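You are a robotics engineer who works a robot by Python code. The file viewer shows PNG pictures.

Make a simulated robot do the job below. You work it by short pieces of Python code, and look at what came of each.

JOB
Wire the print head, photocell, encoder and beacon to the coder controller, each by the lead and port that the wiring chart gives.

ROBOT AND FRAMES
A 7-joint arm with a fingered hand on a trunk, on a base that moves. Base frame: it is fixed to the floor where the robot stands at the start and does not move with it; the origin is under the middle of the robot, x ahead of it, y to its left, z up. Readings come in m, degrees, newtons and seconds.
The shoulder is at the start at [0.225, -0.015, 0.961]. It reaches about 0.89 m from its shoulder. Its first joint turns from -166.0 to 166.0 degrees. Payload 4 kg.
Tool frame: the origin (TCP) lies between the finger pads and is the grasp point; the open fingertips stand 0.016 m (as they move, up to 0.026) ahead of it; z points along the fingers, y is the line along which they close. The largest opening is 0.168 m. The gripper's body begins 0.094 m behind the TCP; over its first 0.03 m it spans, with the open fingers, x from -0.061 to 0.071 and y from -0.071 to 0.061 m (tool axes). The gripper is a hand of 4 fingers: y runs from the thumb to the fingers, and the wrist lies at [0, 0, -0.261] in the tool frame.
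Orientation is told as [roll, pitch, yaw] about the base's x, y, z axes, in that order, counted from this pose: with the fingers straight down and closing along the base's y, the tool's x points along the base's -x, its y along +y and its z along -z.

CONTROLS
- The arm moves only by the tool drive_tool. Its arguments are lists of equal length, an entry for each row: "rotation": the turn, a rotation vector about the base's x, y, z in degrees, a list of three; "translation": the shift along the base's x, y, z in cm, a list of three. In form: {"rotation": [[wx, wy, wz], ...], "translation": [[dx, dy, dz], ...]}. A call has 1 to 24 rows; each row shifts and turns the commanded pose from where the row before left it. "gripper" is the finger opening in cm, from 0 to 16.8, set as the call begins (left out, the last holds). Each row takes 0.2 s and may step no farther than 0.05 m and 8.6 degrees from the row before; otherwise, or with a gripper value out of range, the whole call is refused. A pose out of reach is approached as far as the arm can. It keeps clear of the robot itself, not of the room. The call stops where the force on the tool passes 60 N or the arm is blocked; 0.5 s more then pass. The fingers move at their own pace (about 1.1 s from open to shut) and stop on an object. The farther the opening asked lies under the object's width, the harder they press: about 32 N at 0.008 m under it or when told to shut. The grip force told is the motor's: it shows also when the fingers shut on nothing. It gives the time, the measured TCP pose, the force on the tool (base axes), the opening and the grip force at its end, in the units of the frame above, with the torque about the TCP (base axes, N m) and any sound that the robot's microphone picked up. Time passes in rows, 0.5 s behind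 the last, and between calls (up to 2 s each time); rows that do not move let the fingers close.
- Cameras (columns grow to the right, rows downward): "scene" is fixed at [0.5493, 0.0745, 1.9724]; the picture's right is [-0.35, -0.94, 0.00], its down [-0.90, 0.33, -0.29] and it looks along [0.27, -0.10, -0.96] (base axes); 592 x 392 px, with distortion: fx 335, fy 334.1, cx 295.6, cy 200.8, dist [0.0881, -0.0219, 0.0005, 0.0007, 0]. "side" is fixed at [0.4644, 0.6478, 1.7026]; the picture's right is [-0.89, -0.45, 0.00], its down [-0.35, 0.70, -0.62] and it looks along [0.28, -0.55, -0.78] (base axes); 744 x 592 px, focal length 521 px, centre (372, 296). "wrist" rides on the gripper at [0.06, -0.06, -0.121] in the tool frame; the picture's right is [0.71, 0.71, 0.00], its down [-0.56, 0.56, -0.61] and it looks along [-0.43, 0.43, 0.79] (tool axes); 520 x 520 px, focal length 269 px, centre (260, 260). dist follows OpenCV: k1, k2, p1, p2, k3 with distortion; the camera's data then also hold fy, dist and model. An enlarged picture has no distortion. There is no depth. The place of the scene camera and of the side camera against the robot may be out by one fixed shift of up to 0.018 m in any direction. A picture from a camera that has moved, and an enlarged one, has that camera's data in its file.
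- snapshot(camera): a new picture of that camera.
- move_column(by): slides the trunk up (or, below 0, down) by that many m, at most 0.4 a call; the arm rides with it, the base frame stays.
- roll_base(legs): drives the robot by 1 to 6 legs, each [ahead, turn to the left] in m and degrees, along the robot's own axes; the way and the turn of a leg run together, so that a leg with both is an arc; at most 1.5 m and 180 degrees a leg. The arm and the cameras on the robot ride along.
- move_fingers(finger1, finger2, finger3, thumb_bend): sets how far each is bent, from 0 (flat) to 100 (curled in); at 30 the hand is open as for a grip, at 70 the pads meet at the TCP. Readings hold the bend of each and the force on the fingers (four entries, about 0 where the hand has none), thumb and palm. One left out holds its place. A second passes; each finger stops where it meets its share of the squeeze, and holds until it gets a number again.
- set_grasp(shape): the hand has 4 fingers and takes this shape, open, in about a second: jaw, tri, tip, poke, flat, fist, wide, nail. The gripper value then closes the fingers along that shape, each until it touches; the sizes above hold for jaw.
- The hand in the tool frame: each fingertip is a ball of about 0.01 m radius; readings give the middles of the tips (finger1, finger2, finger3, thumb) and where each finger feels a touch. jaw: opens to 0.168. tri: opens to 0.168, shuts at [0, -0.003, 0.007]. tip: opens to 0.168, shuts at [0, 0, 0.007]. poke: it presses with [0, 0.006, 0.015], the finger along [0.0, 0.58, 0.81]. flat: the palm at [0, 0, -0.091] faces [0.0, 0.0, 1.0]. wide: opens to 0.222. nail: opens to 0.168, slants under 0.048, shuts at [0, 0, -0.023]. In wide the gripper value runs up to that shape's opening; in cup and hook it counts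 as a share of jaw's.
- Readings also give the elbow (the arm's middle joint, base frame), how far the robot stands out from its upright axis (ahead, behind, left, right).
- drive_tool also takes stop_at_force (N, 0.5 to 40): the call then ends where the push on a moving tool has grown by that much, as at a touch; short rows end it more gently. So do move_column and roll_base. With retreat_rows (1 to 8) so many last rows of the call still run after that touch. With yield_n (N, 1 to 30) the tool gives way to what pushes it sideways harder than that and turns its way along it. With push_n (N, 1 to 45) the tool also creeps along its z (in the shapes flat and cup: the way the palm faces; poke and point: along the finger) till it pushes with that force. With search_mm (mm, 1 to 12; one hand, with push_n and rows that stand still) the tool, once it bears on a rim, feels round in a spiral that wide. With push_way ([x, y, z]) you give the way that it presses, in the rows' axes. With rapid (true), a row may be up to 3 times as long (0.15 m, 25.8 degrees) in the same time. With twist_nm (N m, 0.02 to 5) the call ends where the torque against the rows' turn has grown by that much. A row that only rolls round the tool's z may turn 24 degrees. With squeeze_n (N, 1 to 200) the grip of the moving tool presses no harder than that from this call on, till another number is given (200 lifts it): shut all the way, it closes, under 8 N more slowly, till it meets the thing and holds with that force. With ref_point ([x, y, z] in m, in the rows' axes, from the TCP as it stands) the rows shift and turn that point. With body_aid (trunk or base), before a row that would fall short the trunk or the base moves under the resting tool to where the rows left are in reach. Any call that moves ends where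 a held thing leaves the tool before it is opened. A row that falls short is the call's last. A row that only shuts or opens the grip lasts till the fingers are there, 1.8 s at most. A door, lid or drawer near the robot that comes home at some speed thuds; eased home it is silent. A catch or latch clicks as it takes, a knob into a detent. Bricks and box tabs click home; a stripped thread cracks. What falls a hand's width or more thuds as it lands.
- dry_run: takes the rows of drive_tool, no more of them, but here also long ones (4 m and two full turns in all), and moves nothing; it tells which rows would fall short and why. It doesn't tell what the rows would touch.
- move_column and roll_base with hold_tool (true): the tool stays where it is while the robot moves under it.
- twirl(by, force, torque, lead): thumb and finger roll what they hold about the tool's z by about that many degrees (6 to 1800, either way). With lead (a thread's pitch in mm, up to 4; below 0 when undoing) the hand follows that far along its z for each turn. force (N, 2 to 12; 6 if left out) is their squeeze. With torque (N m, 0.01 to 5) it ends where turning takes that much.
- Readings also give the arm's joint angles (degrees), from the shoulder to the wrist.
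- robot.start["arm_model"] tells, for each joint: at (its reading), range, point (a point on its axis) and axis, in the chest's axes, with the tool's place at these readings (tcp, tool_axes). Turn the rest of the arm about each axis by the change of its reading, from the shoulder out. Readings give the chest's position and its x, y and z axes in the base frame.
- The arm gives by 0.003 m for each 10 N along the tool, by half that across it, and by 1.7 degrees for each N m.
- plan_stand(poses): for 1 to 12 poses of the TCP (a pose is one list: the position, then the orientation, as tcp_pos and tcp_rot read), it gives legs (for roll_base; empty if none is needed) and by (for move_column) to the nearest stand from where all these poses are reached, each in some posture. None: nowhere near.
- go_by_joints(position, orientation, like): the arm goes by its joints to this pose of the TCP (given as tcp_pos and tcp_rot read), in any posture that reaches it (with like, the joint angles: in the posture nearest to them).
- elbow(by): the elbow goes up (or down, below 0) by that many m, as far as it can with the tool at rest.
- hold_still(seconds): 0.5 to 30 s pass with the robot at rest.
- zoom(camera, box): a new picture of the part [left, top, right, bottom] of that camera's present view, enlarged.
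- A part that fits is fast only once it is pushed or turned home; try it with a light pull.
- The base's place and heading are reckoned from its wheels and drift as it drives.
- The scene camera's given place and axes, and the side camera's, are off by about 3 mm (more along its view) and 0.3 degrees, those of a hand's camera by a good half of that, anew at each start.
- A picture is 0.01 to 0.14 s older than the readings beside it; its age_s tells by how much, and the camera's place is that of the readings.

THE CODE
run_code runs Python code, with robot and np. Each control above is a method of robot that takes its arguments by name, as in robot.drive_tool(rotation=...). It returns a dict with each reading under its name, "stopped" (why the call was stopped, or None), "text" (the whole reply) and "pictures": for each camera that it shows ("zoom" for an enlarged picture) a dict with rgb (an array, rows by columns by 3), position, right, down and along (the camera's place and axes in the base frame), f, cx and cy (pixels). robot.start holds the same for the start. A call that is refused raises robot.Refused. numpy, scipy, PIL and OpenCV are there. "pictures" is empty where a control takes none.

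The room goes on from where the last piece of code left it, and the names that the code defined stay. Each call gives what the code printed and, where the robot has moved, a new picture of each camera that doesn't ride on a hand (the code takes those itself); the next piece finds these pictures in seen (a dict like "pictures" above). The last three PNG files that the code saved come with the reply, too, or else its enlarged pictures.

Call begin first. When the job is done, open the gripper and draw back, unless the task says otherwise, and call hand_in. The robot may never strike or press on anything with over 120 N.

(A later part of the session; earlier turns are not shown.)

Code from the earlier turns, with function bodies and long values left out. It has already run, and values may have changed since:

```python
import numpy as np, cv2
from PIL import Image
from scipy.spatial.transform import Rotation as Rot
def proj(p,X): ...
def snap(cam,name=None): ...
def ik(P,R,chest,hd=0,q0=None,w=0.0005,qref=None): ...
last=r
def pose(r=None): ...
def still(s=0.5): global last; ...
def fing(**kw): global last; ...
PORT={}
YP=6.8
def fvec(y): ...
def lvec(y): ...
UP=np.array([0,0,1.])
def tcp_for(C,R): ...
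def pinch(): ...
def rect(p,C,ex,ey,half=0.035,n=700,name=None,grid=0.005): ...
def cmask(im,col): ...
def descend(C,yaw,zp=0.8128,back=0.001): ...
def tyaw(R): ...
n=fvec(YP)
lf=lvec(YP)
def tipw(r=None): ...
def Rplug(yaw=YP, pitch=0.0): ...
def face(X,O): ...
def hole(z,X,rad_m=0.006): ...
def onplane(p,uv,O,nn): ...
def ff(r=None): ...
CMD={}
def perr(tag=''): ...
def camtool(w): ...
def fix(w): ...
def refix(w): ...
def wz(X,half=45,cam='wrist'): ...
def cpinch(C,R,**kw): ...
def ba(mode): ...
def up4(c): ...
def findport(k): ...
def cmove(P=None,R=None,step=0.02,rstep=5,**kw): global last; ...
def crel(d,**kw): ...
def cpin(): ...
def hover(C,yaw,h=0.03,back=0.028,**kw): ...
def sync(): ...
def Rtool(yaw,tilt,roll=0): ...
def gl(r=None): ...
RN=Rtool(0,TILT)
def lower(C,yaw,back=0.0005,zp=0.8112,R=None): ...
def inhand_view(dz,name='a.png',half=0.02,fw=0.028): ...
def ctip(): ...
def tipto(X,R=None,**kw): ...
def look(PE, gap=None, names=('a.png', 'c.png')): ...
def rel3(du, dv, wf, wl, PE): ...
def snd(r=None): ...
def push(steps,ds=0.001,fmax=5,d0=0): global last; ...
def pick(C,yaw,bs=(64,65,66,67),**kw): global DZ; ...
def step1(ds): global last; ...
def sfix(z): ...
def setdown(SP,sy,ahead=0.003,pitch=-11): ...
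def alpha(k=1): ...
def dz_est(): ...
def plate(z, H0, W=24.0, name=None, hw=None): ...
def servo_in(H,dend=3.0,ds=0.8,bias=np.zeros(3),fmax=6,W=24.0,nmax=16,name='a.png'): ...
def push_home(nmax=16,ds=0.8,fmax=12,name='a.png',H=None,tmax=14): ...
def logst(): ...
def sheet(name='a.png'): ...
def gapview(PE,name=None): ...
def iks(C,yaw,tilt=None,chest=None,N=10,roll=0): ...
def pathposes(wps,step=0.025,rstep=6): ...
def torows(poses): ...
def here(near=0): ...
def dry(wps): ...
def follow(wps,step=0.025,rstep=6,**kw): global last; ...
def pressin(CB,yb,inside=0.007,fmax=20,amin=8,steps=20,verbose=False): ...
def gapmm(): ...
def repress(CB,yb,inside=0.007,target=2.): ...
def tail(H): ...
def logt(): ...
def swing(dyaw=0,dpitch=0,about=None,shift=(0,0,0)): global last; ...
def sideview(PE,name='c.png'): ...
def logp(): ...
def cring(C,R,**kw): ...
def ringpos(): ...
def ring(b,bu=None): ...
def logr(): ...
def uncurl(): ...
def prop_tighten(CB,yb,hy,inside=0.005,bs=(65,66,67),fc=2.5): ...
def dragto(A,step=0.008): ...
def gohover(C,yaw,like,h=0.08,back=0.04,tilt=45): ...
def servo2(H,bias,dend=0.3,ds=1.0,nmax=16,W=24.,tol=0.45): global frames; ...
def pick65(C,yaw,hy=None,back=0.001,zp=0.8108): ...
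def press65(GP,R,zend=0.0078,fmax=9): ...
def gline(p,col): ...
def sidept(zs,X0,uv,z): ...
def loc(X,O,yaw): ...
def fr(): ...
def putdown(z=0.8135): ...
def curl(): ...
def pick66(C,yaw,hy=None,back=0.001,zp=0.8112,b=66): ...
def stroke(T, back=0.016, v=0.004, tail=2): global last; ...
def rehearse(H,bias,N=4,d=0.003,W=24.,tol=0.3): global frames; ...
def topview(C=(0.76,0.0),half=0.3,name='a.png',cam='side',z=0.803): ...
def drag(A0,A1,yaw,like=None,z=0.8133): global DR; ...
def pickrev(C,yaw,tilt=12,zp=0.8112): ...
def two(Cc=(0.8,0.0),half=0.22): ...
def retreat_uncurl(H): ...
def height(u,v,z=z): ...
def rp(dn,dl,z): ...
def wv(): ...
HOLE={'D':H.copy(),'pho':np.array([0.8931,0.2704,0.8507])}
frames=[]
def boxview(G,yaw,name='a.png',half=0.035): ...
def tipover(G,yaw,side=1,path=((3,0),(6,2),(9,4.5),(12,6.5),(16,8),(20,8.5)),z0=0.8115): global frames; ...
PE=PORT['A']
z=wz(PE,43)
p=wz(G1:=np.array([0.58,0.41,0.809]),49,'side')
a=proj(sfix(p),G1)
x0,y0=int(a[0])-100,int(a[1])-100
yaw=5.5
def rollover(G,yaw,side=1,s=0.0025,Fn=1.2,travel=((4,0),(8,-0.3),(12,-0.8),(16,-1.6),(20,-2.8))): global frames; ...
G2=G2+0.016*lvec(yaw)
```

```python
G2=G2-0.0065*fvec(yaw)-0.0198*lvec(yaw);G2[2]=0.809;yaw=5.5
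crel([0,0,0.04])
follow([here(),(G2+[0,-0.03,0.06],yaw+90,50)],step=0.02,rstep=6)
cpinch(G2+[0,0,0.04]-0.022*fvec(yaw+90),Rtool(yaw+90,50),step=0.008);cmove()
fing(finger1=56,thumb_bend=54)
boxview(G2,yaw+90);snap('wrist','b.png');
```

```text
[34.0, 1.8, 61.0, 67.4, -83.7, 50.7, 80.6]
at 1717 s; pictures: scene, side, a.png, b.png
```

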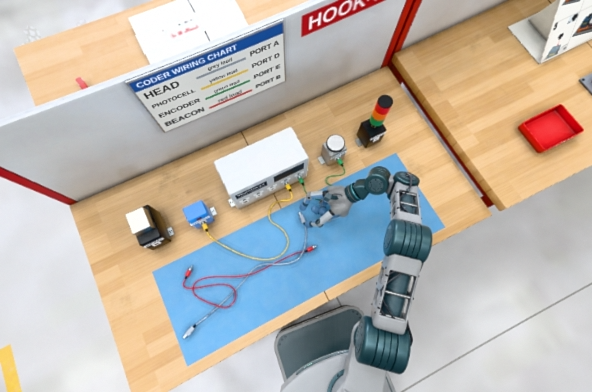

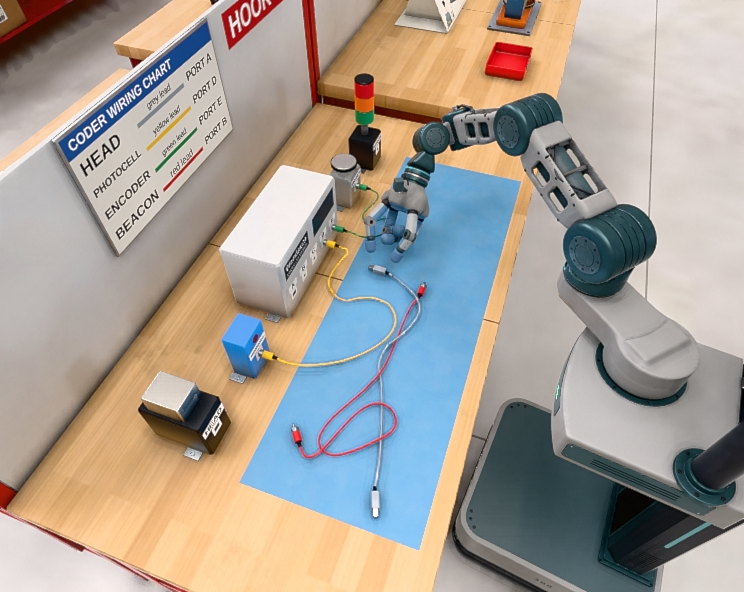

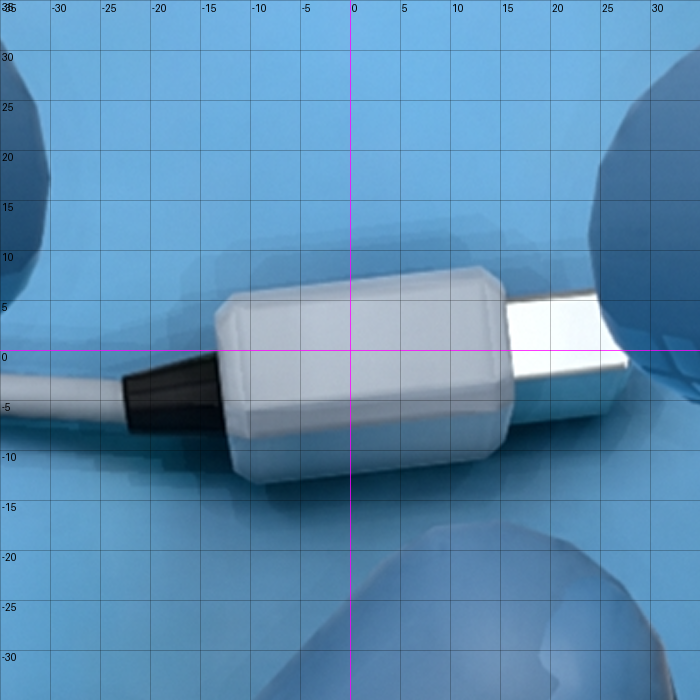

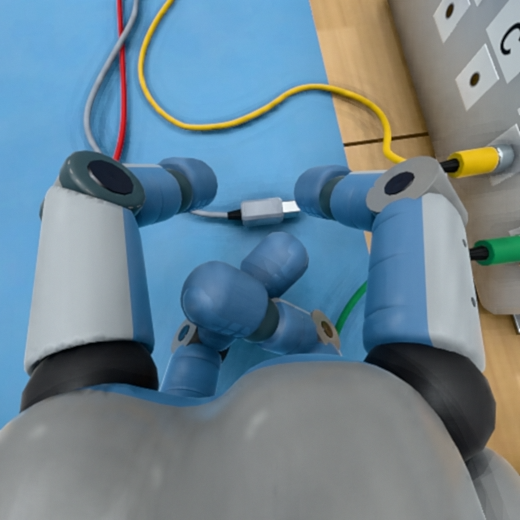

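```python
G2=G2-0.0013*lvec(yaw+90)-0.003*fvec(yaw+90);yaw=11.0
def rollover2(G,hy,t0=50,t1=-8,s=0.0015,Fn=1.5,press=0.001):
    # hand yaw hy across the plug; rolls it forward (t1<t0) or backward (t1>t0)
    global frames,last
    fing(finger1=62,thumb_bend=54);sg=np.sign(t0-t1)
    K=np.array(last['fingertips'][0])+RN.T@np.array([0.005,-0.005,-0.0108])
    R=Rtool(hy,t0);X=np.array([G[0],G[1],0.8225])+sg*s*fvec(hy)
    cmove(X+[0,0,0.012]-R@K,R,step=0.008);cmove(X-R@K,R,step=0.003)
    for i in range(12):
        step1(np.array([0,0,-0.0008]))
        if last['finger forces'][0]>Fn: break
    gl();frames=[cv2.resize(wz(cpin(),85)['rgb'],(260,260))]
    if last['finger forces'][0]<=Fn: print('no touch');return
    O=np.array([G[0],G[1],0.80])+sg*0.006*fvec(hy);P0,R0=CMD['P'].copy(),CMD['R'].copy()
    k=6
    for i in range(1,k+1):
        R=Rtool(hy,t0+(t1-t0)*i/k);D=R@R0.T
        cmove(O+D@(P0-O-UP*press*min(1,i/3)),R,step=0.003,rstep=2.5);gl();frames.append(cv2.resize(wz(cpin(),85)['rgb'],(260,260)))
        if np.linalg.norm(ff())>12: break
    crel(D@UP*0.006+[0,0,0.004],step=0.003);crel([0,0,0.02],step=0.006);frames.append(cv2.resize(wz(cpin(),85)['rgb'],(260,260)))
    sheet('b.png')
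rollover2(G2,yaw+90)
snap('wrist','a.png');print(last['joint angles'])
```

```text
bend [62.0, 54.0] f1 [26.7  7.4] th [-44.    7.2] F [2.7, 0.0, 0.0, 0.0, 0.0, 0.0] zw 0.8260 0.8352 | t0 [  5.4  -5.2 -10.5] W [0.3 0.7 3. ]
bend [62.0, 54.0] f1 [27.3  5.4] th [-43.3   7.3] F [0.1, 0.0, 0.1, 0.0, 0.0, 0.1] zw 0.8290 0.8340 W [ 1.2 -0.5  1.2]
bend [62.0, 54.0] f1 [27.1  7.2] th [-43.3   7.3] F [0.3, 0.0, 0.0, 0.0, 0.0, 0.0] zw 0.8269 0.8307 | t0 [  5.1  -4.  -10.5] W [-0.7  0.5  0.6]
bend [62.0, 54.0] f1 [26.   6.9] th [-43.3   7.3] F [0.1, 0.0, 0.0, 0.0, 0.0, 0.1] zw 0.8285 0.8294 W [1.  0.4 0.1]
bend [62.0, 54.0] f1 [26.   6.9] th [-43.3   7.3] F [0.0, 0.1, 0.0, 0.0, 0.1, 0.0] zw 0.8270 0.8250 W [ 0.5 -0.3  0.7]
bend [62.0, 54.0] f1 [26.   6.9] th [-43.3   7.3] F [0.0, 0.1, 0.1, 0.0, 0.0, 0.0] zw 0.8273 0.8225 W [ 0.6 -0.3 -0.3]
bend [62.0, 54.0] f1 [26.   6.9] th [-43.3   7.3] F [0.0, 0.0, 0.0, 0.0, 0.0, 0.0] zw 0.8265 0.8193 W [-0.2  0.7  0.9]
[30.6, -44.7, 18.5, 113.4, 11.6, 42.4, 43.9]
at 1738 s; pictures: scene, side, b.png, a.png
```

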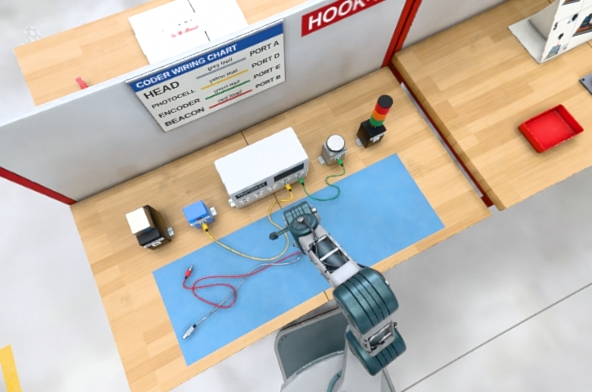

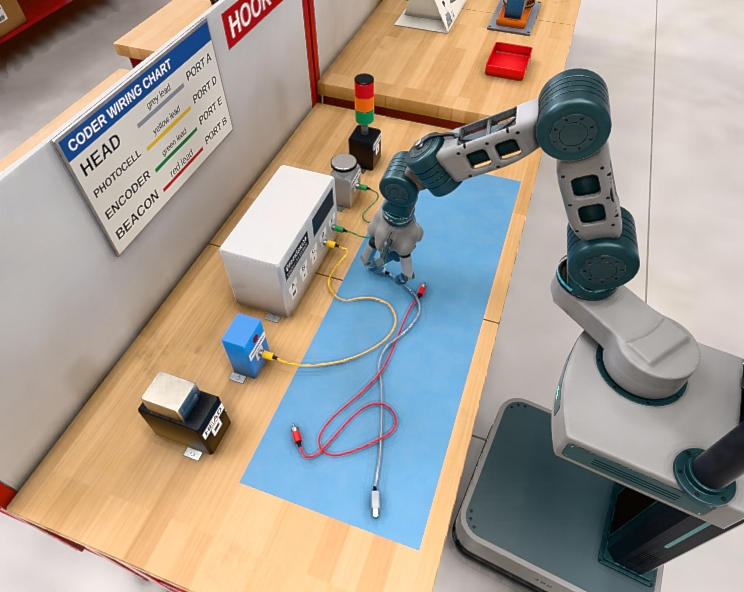

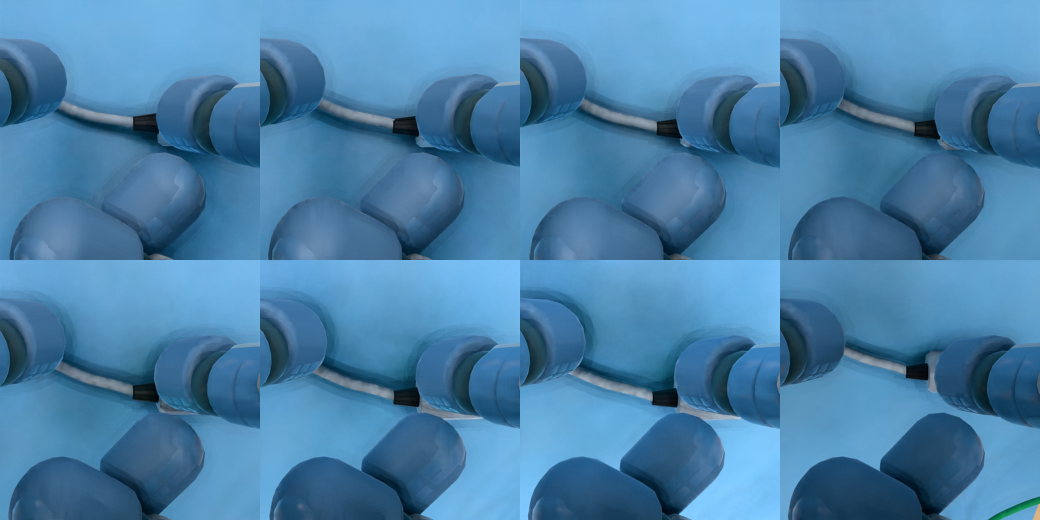

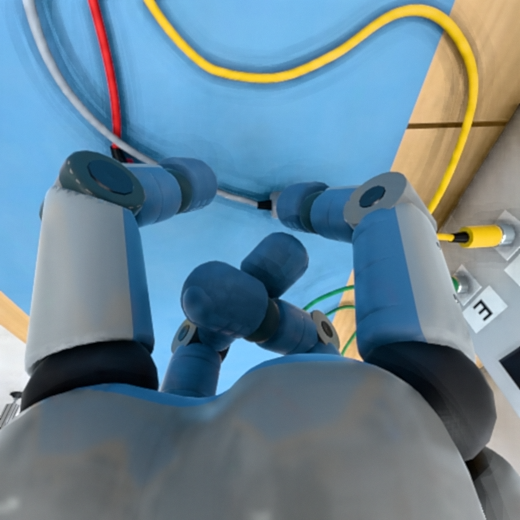

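```python
cpinch(G2+[0,0,0.04]-0.022*fvec(yaw+90),Rtool(yaw+90,50),step=0.008,rstep=5);cmove()
fing(finger1=56)
boxview(G2,yaw+90);
```

```text
at 1742 s; pictures: scene, side, a.png
```

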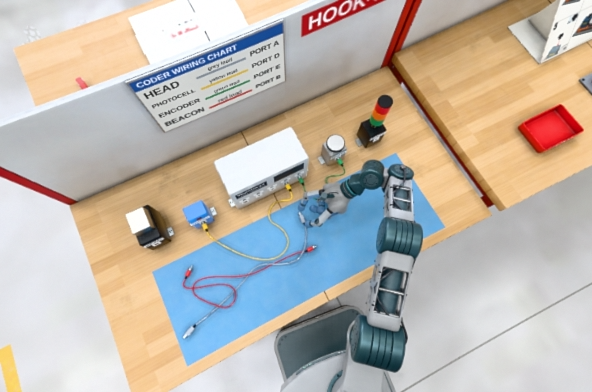

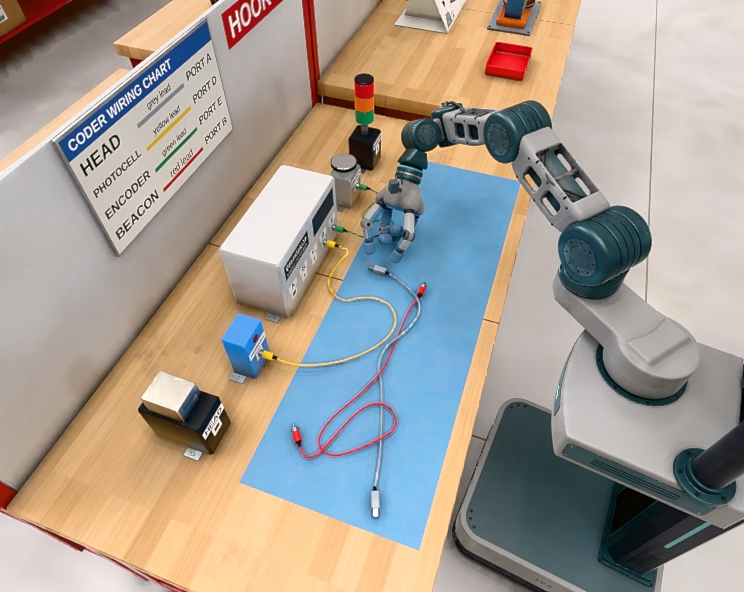

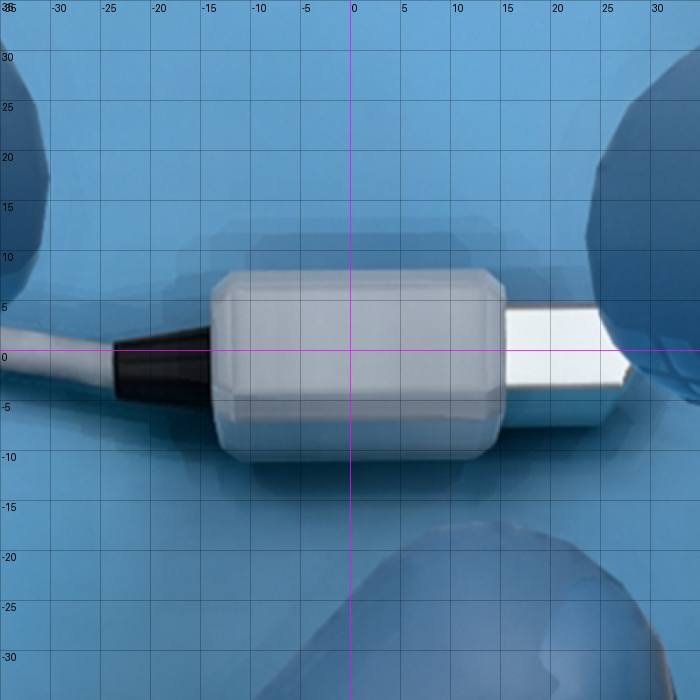

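```python
G2=G2-0.0007*lvec(yaw+90)-0.0013*fvec(yaw+90)
def rollover3(G,hy,t0=50,t1=-10,s=0.002,Fn=3.0,k=12,lead=0.002):
    global frames,last
    fing(finger1=62,thumb_bend=54);sg=np.sign(t0-t1);fw=sg*fvec(hy)
    K=np.array(last['fingertips'][0])+RN.T@np.array([0.005,-0.005,-0.0108])
    R=Rtool(hy,t0);X=np.array([G[0],G[1],0.8225])+s*fw
    cmove(X+[0,0,0.012]-R@K,R,step=0.008);cmove(X-R@K,R,step=0.003)
    for i in range(14):
        step1(np.array([0,0,-0.0008]))
        if last['finger forces'][0]>Fn: break
    def shot():
        zs=wz(G,49,'side');a=proj(sfix(zs),G);x0,y0=int(a[0])-90,int(a[1])-100
        frames.append(cv2.resize(zs['rgb'][y0:y0+180,x0:x0+180],(260,260),interpolation=cv2.INTER_CUBIC))
    gl();frames=[];shot()
    if last['finger forces'][0]<=Fn: print('no touch');return
    O=np.array([G[0],G[1],0.80])+0.006*fw;P0,R0=CMD['P'].copy(),CMD['R'].copy();dep=0.0005
    for i in range(1,k+1):
        R=Rtool(hy,t0+(t1-t0)*i/k);D=R@R0.T;ld=lead*min(1,i/2)
        for j in range(4):
            cmove(O+D@(P0-O-UP*dep+fw*ld),R,step=0.004,rstep=3);F=last['finger forces'][0]
            if F<1.5 and dep<0.005: dep+=0.0008
            elif F>7: dep-=0.0008
            else: break
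        print(i,round(dep*1000,1),end=' ');gl()
        if i%2==0 or i<4: shot()
        if np.linalg.norm(ff())>14 or (F<0.5 and dep>=0.005): break
    crel(D@UP*0.006+[0,0,0.004],step=0.003);crel([0,0,0.02],step=0.006);shot()
    sheet('b.png')
rollover3(G2,yaw+90)
cpinch(G2+[0,0,0.04]-0.016*fvec(yaw+90),Rtool(yaw+90,45),step=0.008,rstep=5);cmove();fing(finger1=56)
boxview(G2,yaw+90);
```

```text
bend [62.0, 54.0] f1 [26.4  5.5] th [-43.3   7.3] F [3.1, 0.0, 0.0, 0.0, 0.0, 0.0] zw 0.8275 0.8341 | t0 [  4.9  -5.2 -11.1] W [-0.8 -0.1  2.8]
1 1.3 bend [62.0, 54.0] f1 [27.8  7.4] th [-43.3   7.3] F [4.1, 0.1, 0.1, 0.1, 0.0, 0.1] zw 0.8281 0.8338 | t0 [  3.6  -5.2 -11.3] W [-0.2 -0.2  4.4]
2 1.3 bend [63.0, 54.0] f1 [25.4  4.7] th [-43.3   7.3] F [1.9, 0.0, 0.0, 0.1, 0.0, 0.0] zw 0.8279 0.8315 | t0 [  4.9  -4.7 -11. ] W [-0.2 -1.1  2.3]
3 1.3 bend [62.0, 54.0] f1 [27.7  7.3] th [-43.3   7.3] F [2.6, 0.0, 0.0, 0.0, 0.0, 0.0] zw 0.8282 0.8314 | t0 [  4.   -5.1 -10.8] W [ 0.  -0.5  3.1]
4 4.5 bend [62.0, 54.0] f1 [26.1  6.8] th [-43.3   7.3] F [1.0, 0.0, 0.0, 0.0, 0.1, 0.0] zw 0.8252 0.8274 | t0 [ 2.4  0.7 -8. ] W [-0.8  0.1  0.8]
5 4.5 bend [62.0, 54.0] f1 [26.1  6.8] th [-43.3   7.3] F [2.0, 0.0, 0.1, 0.0, 0.0, 0.0] zw 0.8258 0.8265 | t0 [ 3.6 -0.8 -7.8] W [-0.5  0.6  1.5]
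6 4.5 bend [62.0, 54.0] f1 [25.6  7.1] th [-43.3   7.3] F [4.2, 0.0, 0.0, 0.1, 0.0, 0.1] zw 0.8242 0.8236 | t0 [ 4.2  0.4 -8.3] W [-2.4 -1.3  4.8]
7 4.5 bend [62.0, 54.0] f1 [25.8  6.8] th [-43.3   7.3] F [4.1, 0.1, 0.1, 0.0, 0.0, 0.1] zw 0.8241 0.8218 | t0 [ 3.5 -0.6 -6.9] W [-1.3 -1.6  3.5]
8 5.3 bend [62.0, 54.0] f1 [27.   6.9] th [-43.3   7.3] F [0.0, 0.0, 0.0, 0.0, 0.0, 0.1] zw 0.8226 0.8190 W [ 0.9 -0.5  0. ]
at 1768 s; pictures: scene, side, b.png, a.png
```

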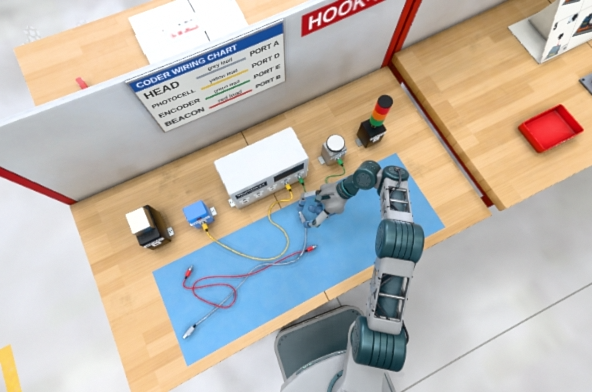

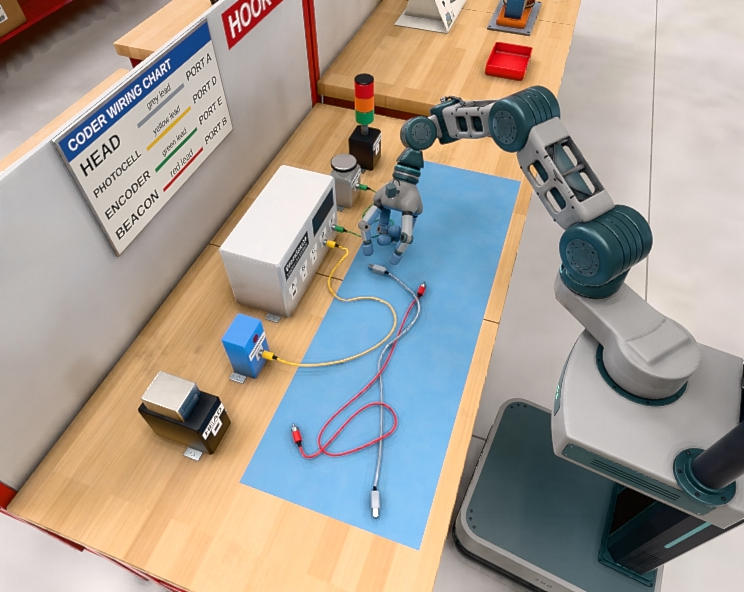

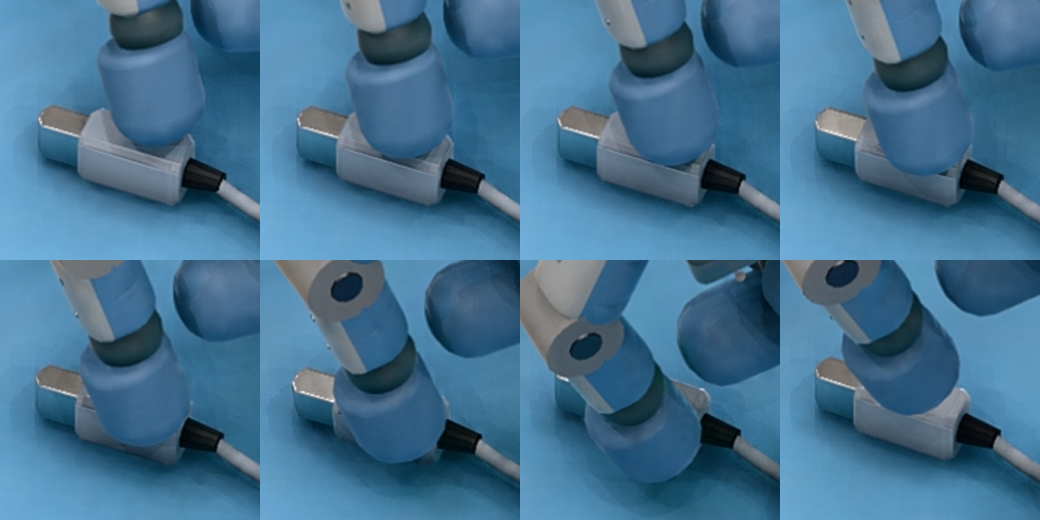

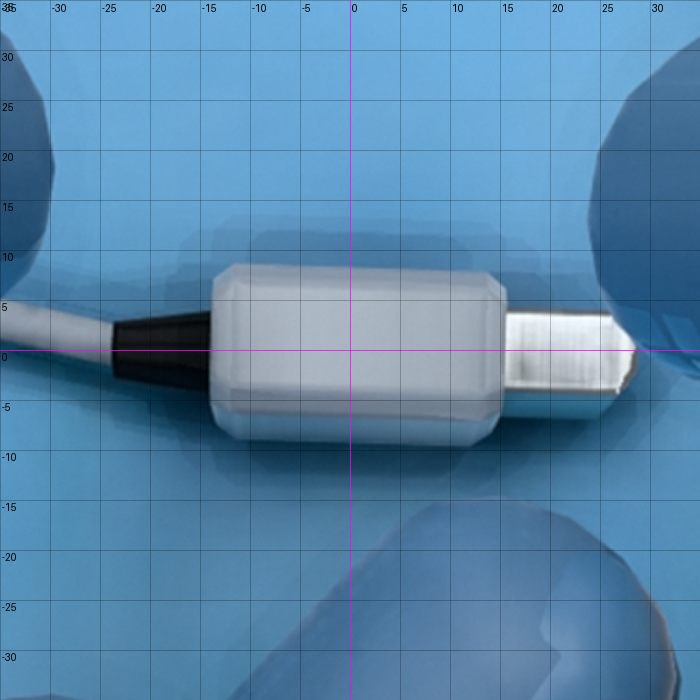

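```python
G2=G2-0.0007*lvec(yaw+90)-0.0005*fvec(yaw+90);yaw=9.0
def Rp(yaw,pitch,roll): return Rot.from_euler('ZYX',[yaw,pitch,roll],degrees=True).as_matrix()
def rollpath(A,B,a,b,k):
    out=[]
    for i in range(1,k+1):
        s=i/k;R=Rp(*(np.array(a)+s*(np.array(b)-np.array(a))))@RN;out.append((tcp_for(np.array(A)+s*(np.array(B)-np.array(A)),R),R))
    return out
ch=np.array(last['chest position'])
for sg in (1,-1):
  for q0 in ([-50,95,25,125,-28,-8,100],[-10,45,25,130,-25,0,95]):
    q=np.array(q0,float);A=G2+[0,0,0.004];B=G2+[0,0,0.05];Cc=G2+[0,0,0.025]
    ps=rollpath(A,B,(yaw,0,0),(yaw,45,sg*30),4)+rollpath(B,Cc,(yaw,45,sg*30),(yaw,62,sg*90),6)
    print('roll',sg*90,'tool z',np.round(ps[-1][1][:,2],2))
    for i,(P,R) in enumerate(ps):
        q,e=ik(P,R,ch,0,q)
        if i%3==0 or e>0.001: print('  ',i,np.round(q).astype(int),round(e,4))
```

```text
roll 90 tool z [ 0.22  0.75 -0.62]
   0 [-40  84  30 118 -31  13  98] 0.0
   3 [ -9  41  32  95 -37  58 146] 0.0
   5 [  4  31  39  93 -53  55 172] 0.0022
   6 [  3  35  39  99 -53  49 172] 0.0201
   7 [  4  39  39 106 -54  42 172] 0.0366
   8 [  6  40  40 113 -56  35 172] 0.0511
   9 [  9  41  42 119 -58  27 172] 0.063
roll 90 tool z [ 0.22  0.75 -0.62]
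   0 [-40  84  30 118 -31  13  98] 0.0
   3 [ -9  41  32  95 -37  58 146] 0.0
   5 [  4  31  39  93 -53  55 172] 0.0022
   6 [  3  35  39  99 -53  49 172] 0.0201
   7 [  4  39  39 106 -54  42 172] 0.0366
   8 [  6  40  40 113 -56  35 172] 0.0511
   9 [  9  41  42 119 -58  27 172] 0.063
roll -90 tool z [ 0.44 -0.65 -0.62]
   0 [-50  88  28 119 -20   4  91] 0.0
   3 [-44  53  28 100  24  38  79] 0.0
   6 [-55  55  35 103  39  20  58] 0.0
   9 [-66  66  40 109  41  -3  38] 0.0
roll -90 tool z [ 0.44 -0.65 -0.62]
   0 [-50  88  28 119 -20   4  91] 0.0
   3 [-44  53  28 100  24  38  79] 0.0
   6 [-55  54  35 103  39  20  58] 0.0
   9 [-66  66  40 109  41  -3  38] 0.0
at 1768 s; pictures: none, as the robot has not moved
```

```python
crel([0,0,0.03]);fing(finger1=62,thumb_bend=62)
gohover(G2,yaw,[-45,85,25,125,-28,-8,100],h=0.07,back=0.03)
hover(G2,yaw,h=0.04,back=0.022,step=0.01)
boxview(G2,yaw);print(last['joint angles'])
```

```text
[-39.6, 94.4, 17.9, 133.8, -39.9, 3.4, 82.6] None
[-39.1, 92.3, 24.7, 133.0, -39.1, -2.0, 79.9]
at 1774 s; pictures: scene, side, a.png
```

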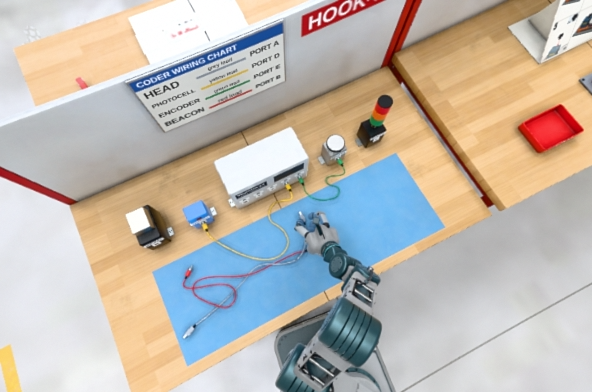

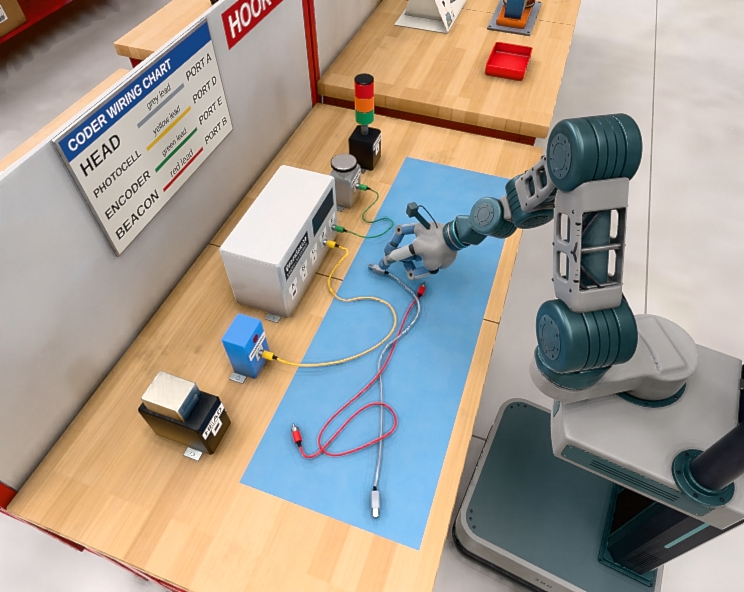

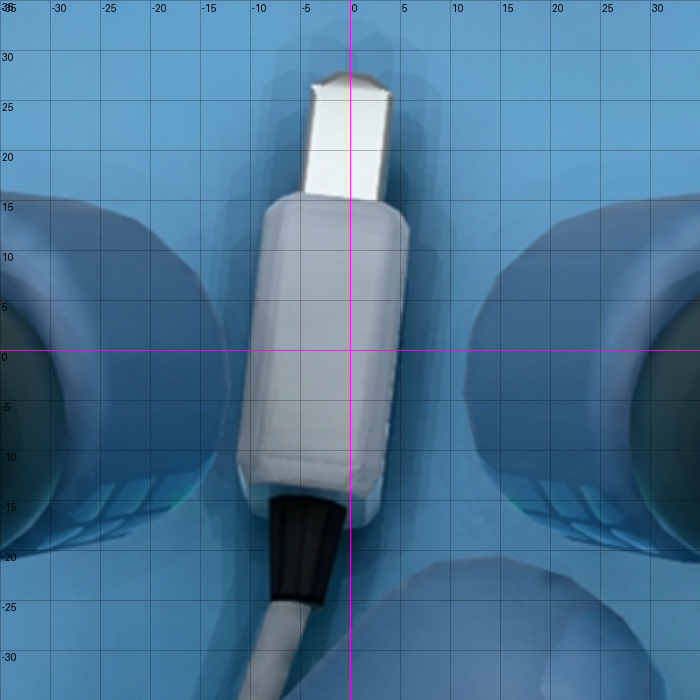

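```python
G2=G2+0.0028*lvec(yaw)-0.0008*fvec(yaw);yaw=3.5
def runps(ps,**kw):
    global last
    for i in range(0,len(ps),24):
        ro,tr=torows(ps[i:i+24]);last=robot.drive_tool(rotation=ro,translation=tr,**kw)
        if last['stopped']: print('STOP',last['stopped']);CMD['P'],CMD['R']=pose();return False
        CMD['P'],CMD['R']=ps[i:i+24][-1]
    print(last['joint angles']);return True
lower(G2,yaw,back=0.006,zp=0.8115)
for b in (64,65): fing(finger1=b,thumb_bend=b);gl()
crel([0,0,0.012],step=0.004);gl()
A=cpin();B=np.array([A[0]+0.005,A[1],0.862])
ok=runps(rollpath(A,B,(yaw,0,0),(yaw,40,-30),18)+rollpath(B,B-[0,0,0.01],(yaw,40,-30),(yaw,62,-90),22));gl()
snap('wrist','c.png')
zc=wz(G2,30,'scene');Image.fromarray(zc['rgb']).save('b.png')
zs=wz(G2,60,'side');Image.fromarray(zs['rgb']).save('a.png')
```

```text
offset [0.1 0.2 0.7] [0.5 0.7 0.6]
bend [62.0, 62.0] f1 [27.4  6.6] th [-26.2   6.8] F [0.1, 0.0, 0.0, 0.0, 0.0, 0.0] zw 0.8157 0.8148 W [-0.2 -0.5 -0.9]
bend [64.0, 63.0] f1 [21.8  6.8] th [-21.8   5.3] F [1.1, 0.0, 0.0, 0.0, 0.7, 0.1] zw 0.8125 0.8138 | t0 [0.8 9.1 0.8] | t3 [ 0.3 -8.3  0.5] W [ 1.1 -0.4  0.7]
bend [65.0, 64.0] f1 [20.1  8.2] th [-20.1   5.9] F [5.9, 0.1, 0.0, 0.1, 5.5, 0.1] zw 0.8113 0.8130 | t0 [-1.3  7.5  0.3] | t3 [-0.2 -6.8 -1. ] W [ 0.6 -1.1  1. ]
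bend [65.0, 64.0] f1 [20.1  8.2] th [-20.1   5.9] F [6.3, 0.1, 0.1, 0.1, 6.2, 0.0] zw 0.8221 0.8238 | t0 [-0.5  6.6  0.6] | t3 [ 0.  -7.6 -0.9] W [-0.1 -0.3  0. ]
[-50.1, 41.5, 33.4, 117.0, 47.3, 4.4, 46.8]
bend [65.0, 64.0] f1 [20.1  8.2] th [-20.1   5.9] F [6.2, 0.0, 0.0, 0.0, 6.3, 0.1] zw 0.8567 0.8450 | t0 [-0.6  6.9  0.9] | t3 [ 0.7 -6.6 -1. ] W [ 0.7 -0.4 -0.3]
at 1792 s; pictures: scene, side, c.png, b.png, a.png
```

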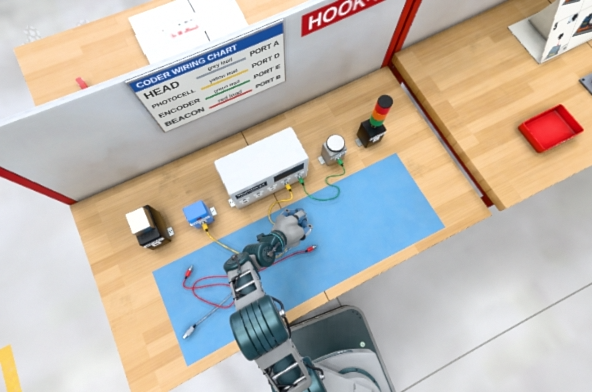

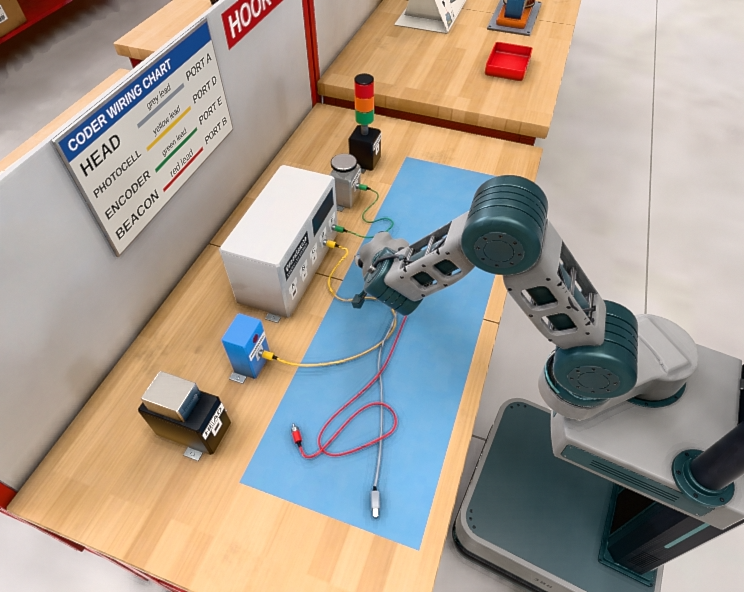

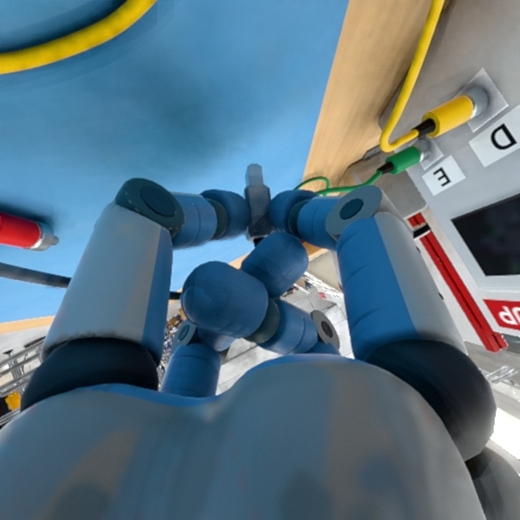

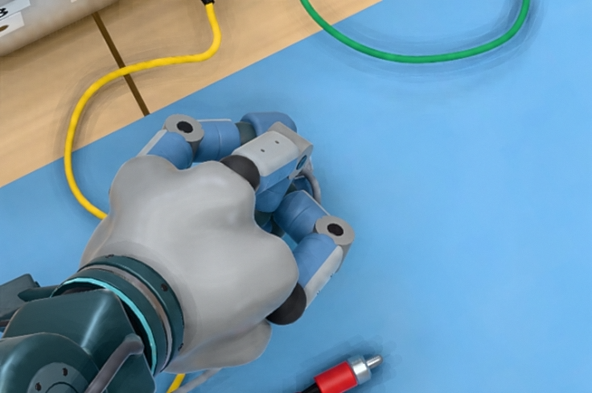

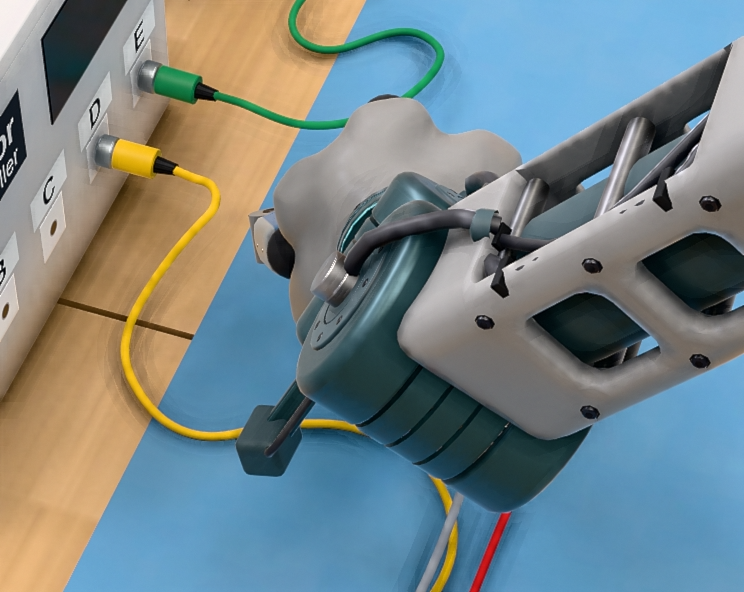

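```python
p=snap('wrist');print('cam',np.round(p['position'],3),cpin())
P=cpin();P[2]=0.838;cpinch(P,CMD['R'],step=0.003);gl();print(ff())
P[2]=0.833;cpinch(P,CMD['R'],step=0.002);gl();print(ff())
z=wz(cpin(),80);Image.fromarray(z['rgb']).save('a.png');snap('wrist','c.png');
```

```text
cam [0.771 0.087 0.888] [ 0.7976 -0.0534  0.852 ]
bend [65.0, 64.0] f1 [20.1  8.2] th [-20.1   5.9] F [6.2, 0.0, 0.0, 0.1, 6.3, 0.1] zw 0.8435 0.8317 | t0 [-0.8  6.5  1. ] | t3 [ 0.8 -6.5 -1.4] W [-0.8 -0.4  0.6]
[-0.   0.6  0.9]
bend [65.0, 64.0] f1 [20.1  8.2] th [-20.1   5.9] F [6.2, 0.0, 0.1, 0.1, 6.4, 0.0] zw 0.8383 0.8265 | t0 [-0.8  6.7  1.3] | t3 [ 0.6 -7.  -0.5] W [-0.   0.9 -0.2]
[-0.8 -0.1 -0.4]
at 1795 s; pictures: scene, side, a.png, c.png
```

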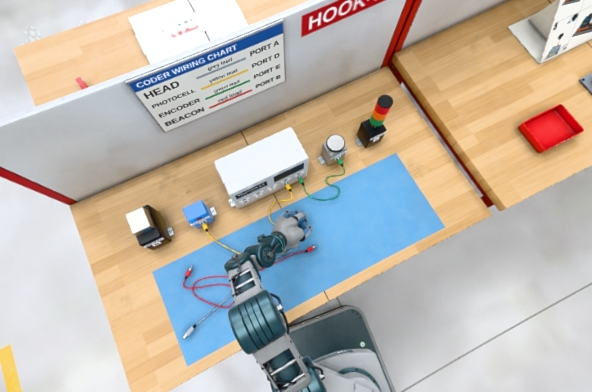

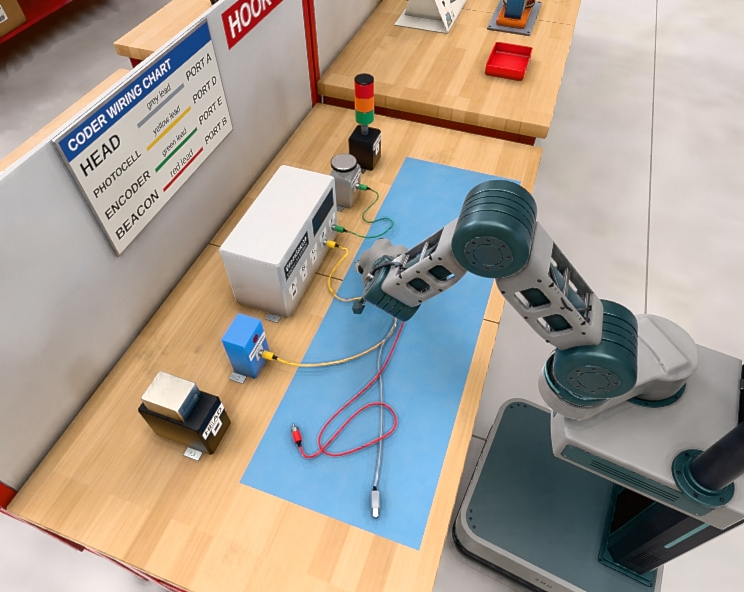

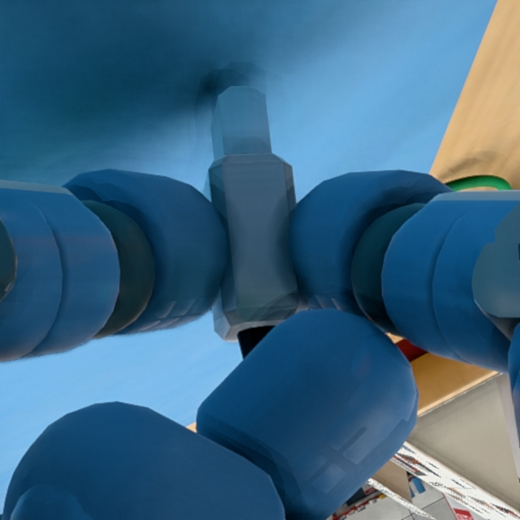

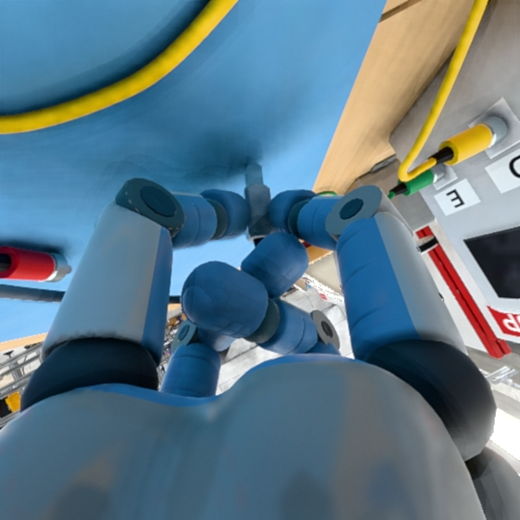

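```python
P[2]=0.8315;cpinch(P,CMD['R'],step=0.002)
frames=[]
def wf(): frames.append(cv2.resize(wz(cpin(),110)['rgb'],(260,260)))
wf();fing(finger1=56,thumb_bend=63);gl();wf();still(0.5);wf()
sheet('a.png');snap('wrist','c.png');
```

```text
bend [57.0, 63.0] f1 [36.7  7.4] th [-23.2   6.2] F [0.0, 0.0, 0.1, 0.0, 0.1, 0.0] zw 0.8373 0.8241 W [ 0.2  0.7 -0.6]
at 1797 s; pictures: scene, side, a.png, c.png
```

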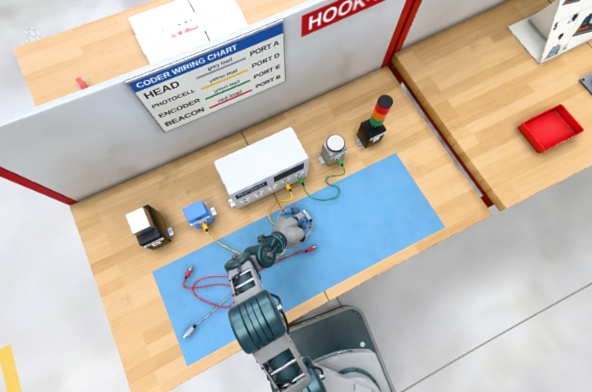

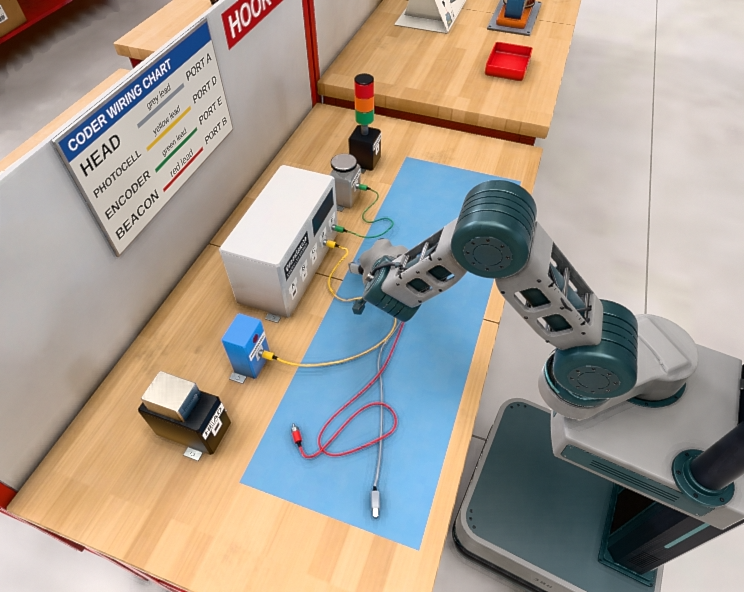

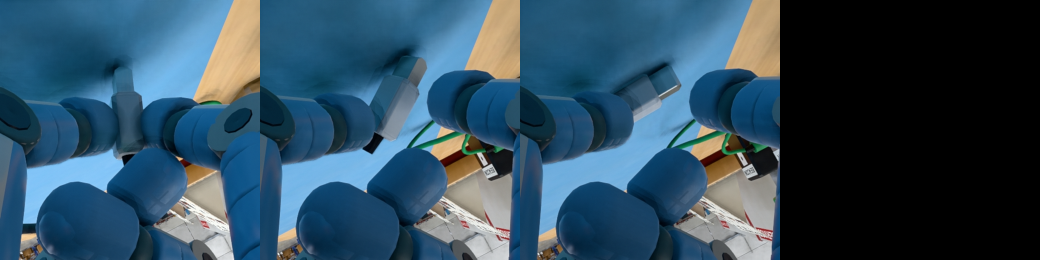

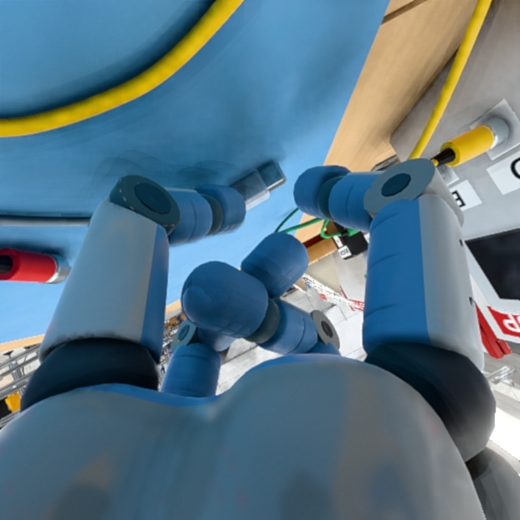

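```python
crel([0,0.015,0.01],step=0.005);crel([0,0,0.05],step=0.01)
A=cpin();G2=np.array([0.805,-0.065,0.807])
ok=runps(rollpath(A,G2+[-0.025,0,0.06],(yaw,62,-90),(yaw,0,0),20))
fing(finger1=62,thumb_bend=62);hover(G2,yaw,h=0.045,back=0.024)
boxview(G2,yaw,half=0.05);snap('wrist','c.png');
```

```text
[-33.8, 83.8, 15.7, 139.2, -34.8, -4.6, 88.0]
at 1806 s; pictures: scene, side, a.png, c.png
```

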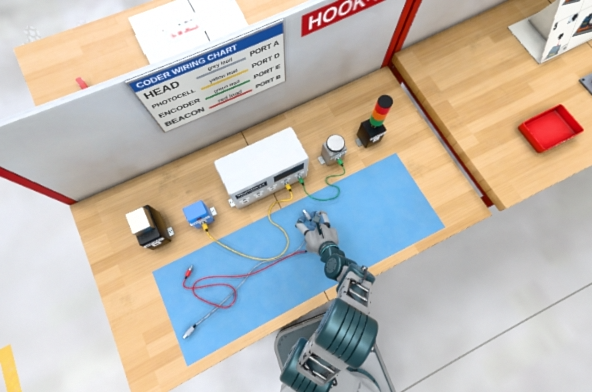

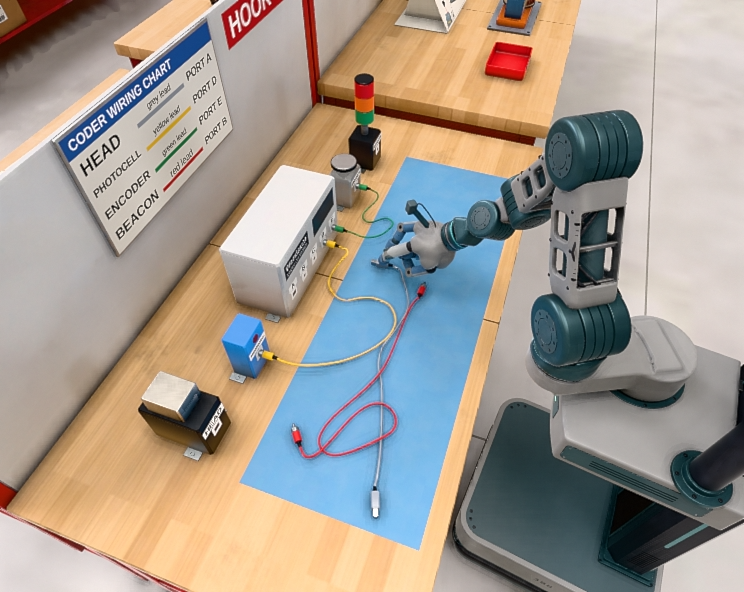

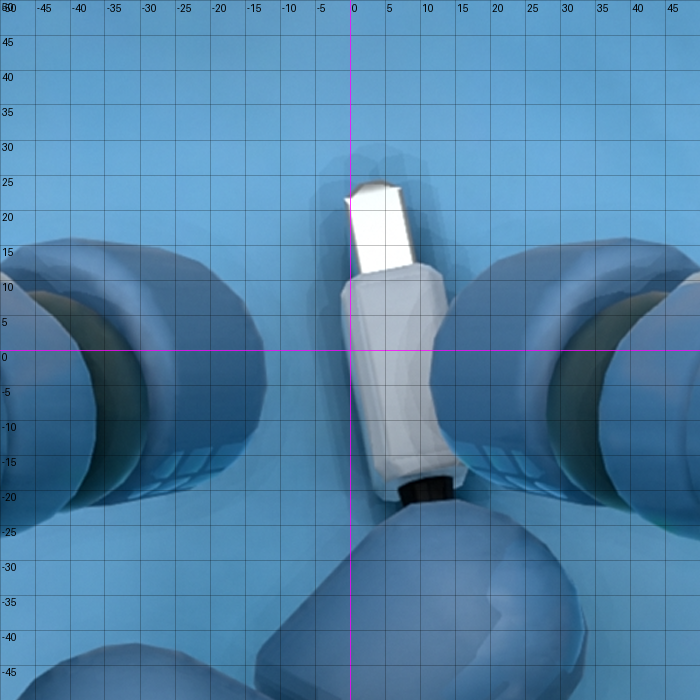

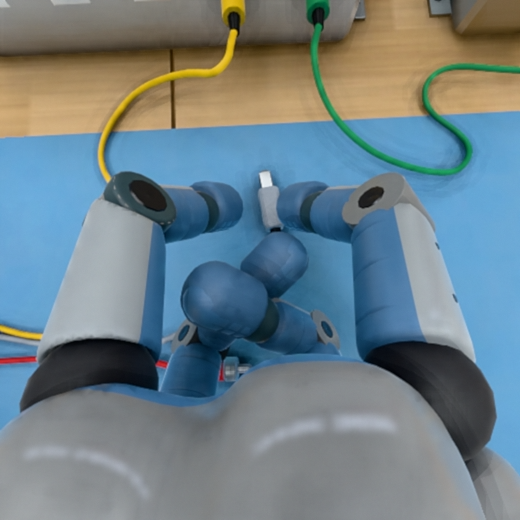

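```python
G2=G2-0.0078*lvec(yaw)-0.005*fvec(yaw);G2[2]=0.809;yaw=14.0
hover(G2,yaw,h=0.04,back=0.022,step=0.01)
boxview(G2,yaw);topview((0.7,0.15),0.33,name='b.png');
```

```text
at 1808 s; pictures: scene, side, a.png, b.png
```

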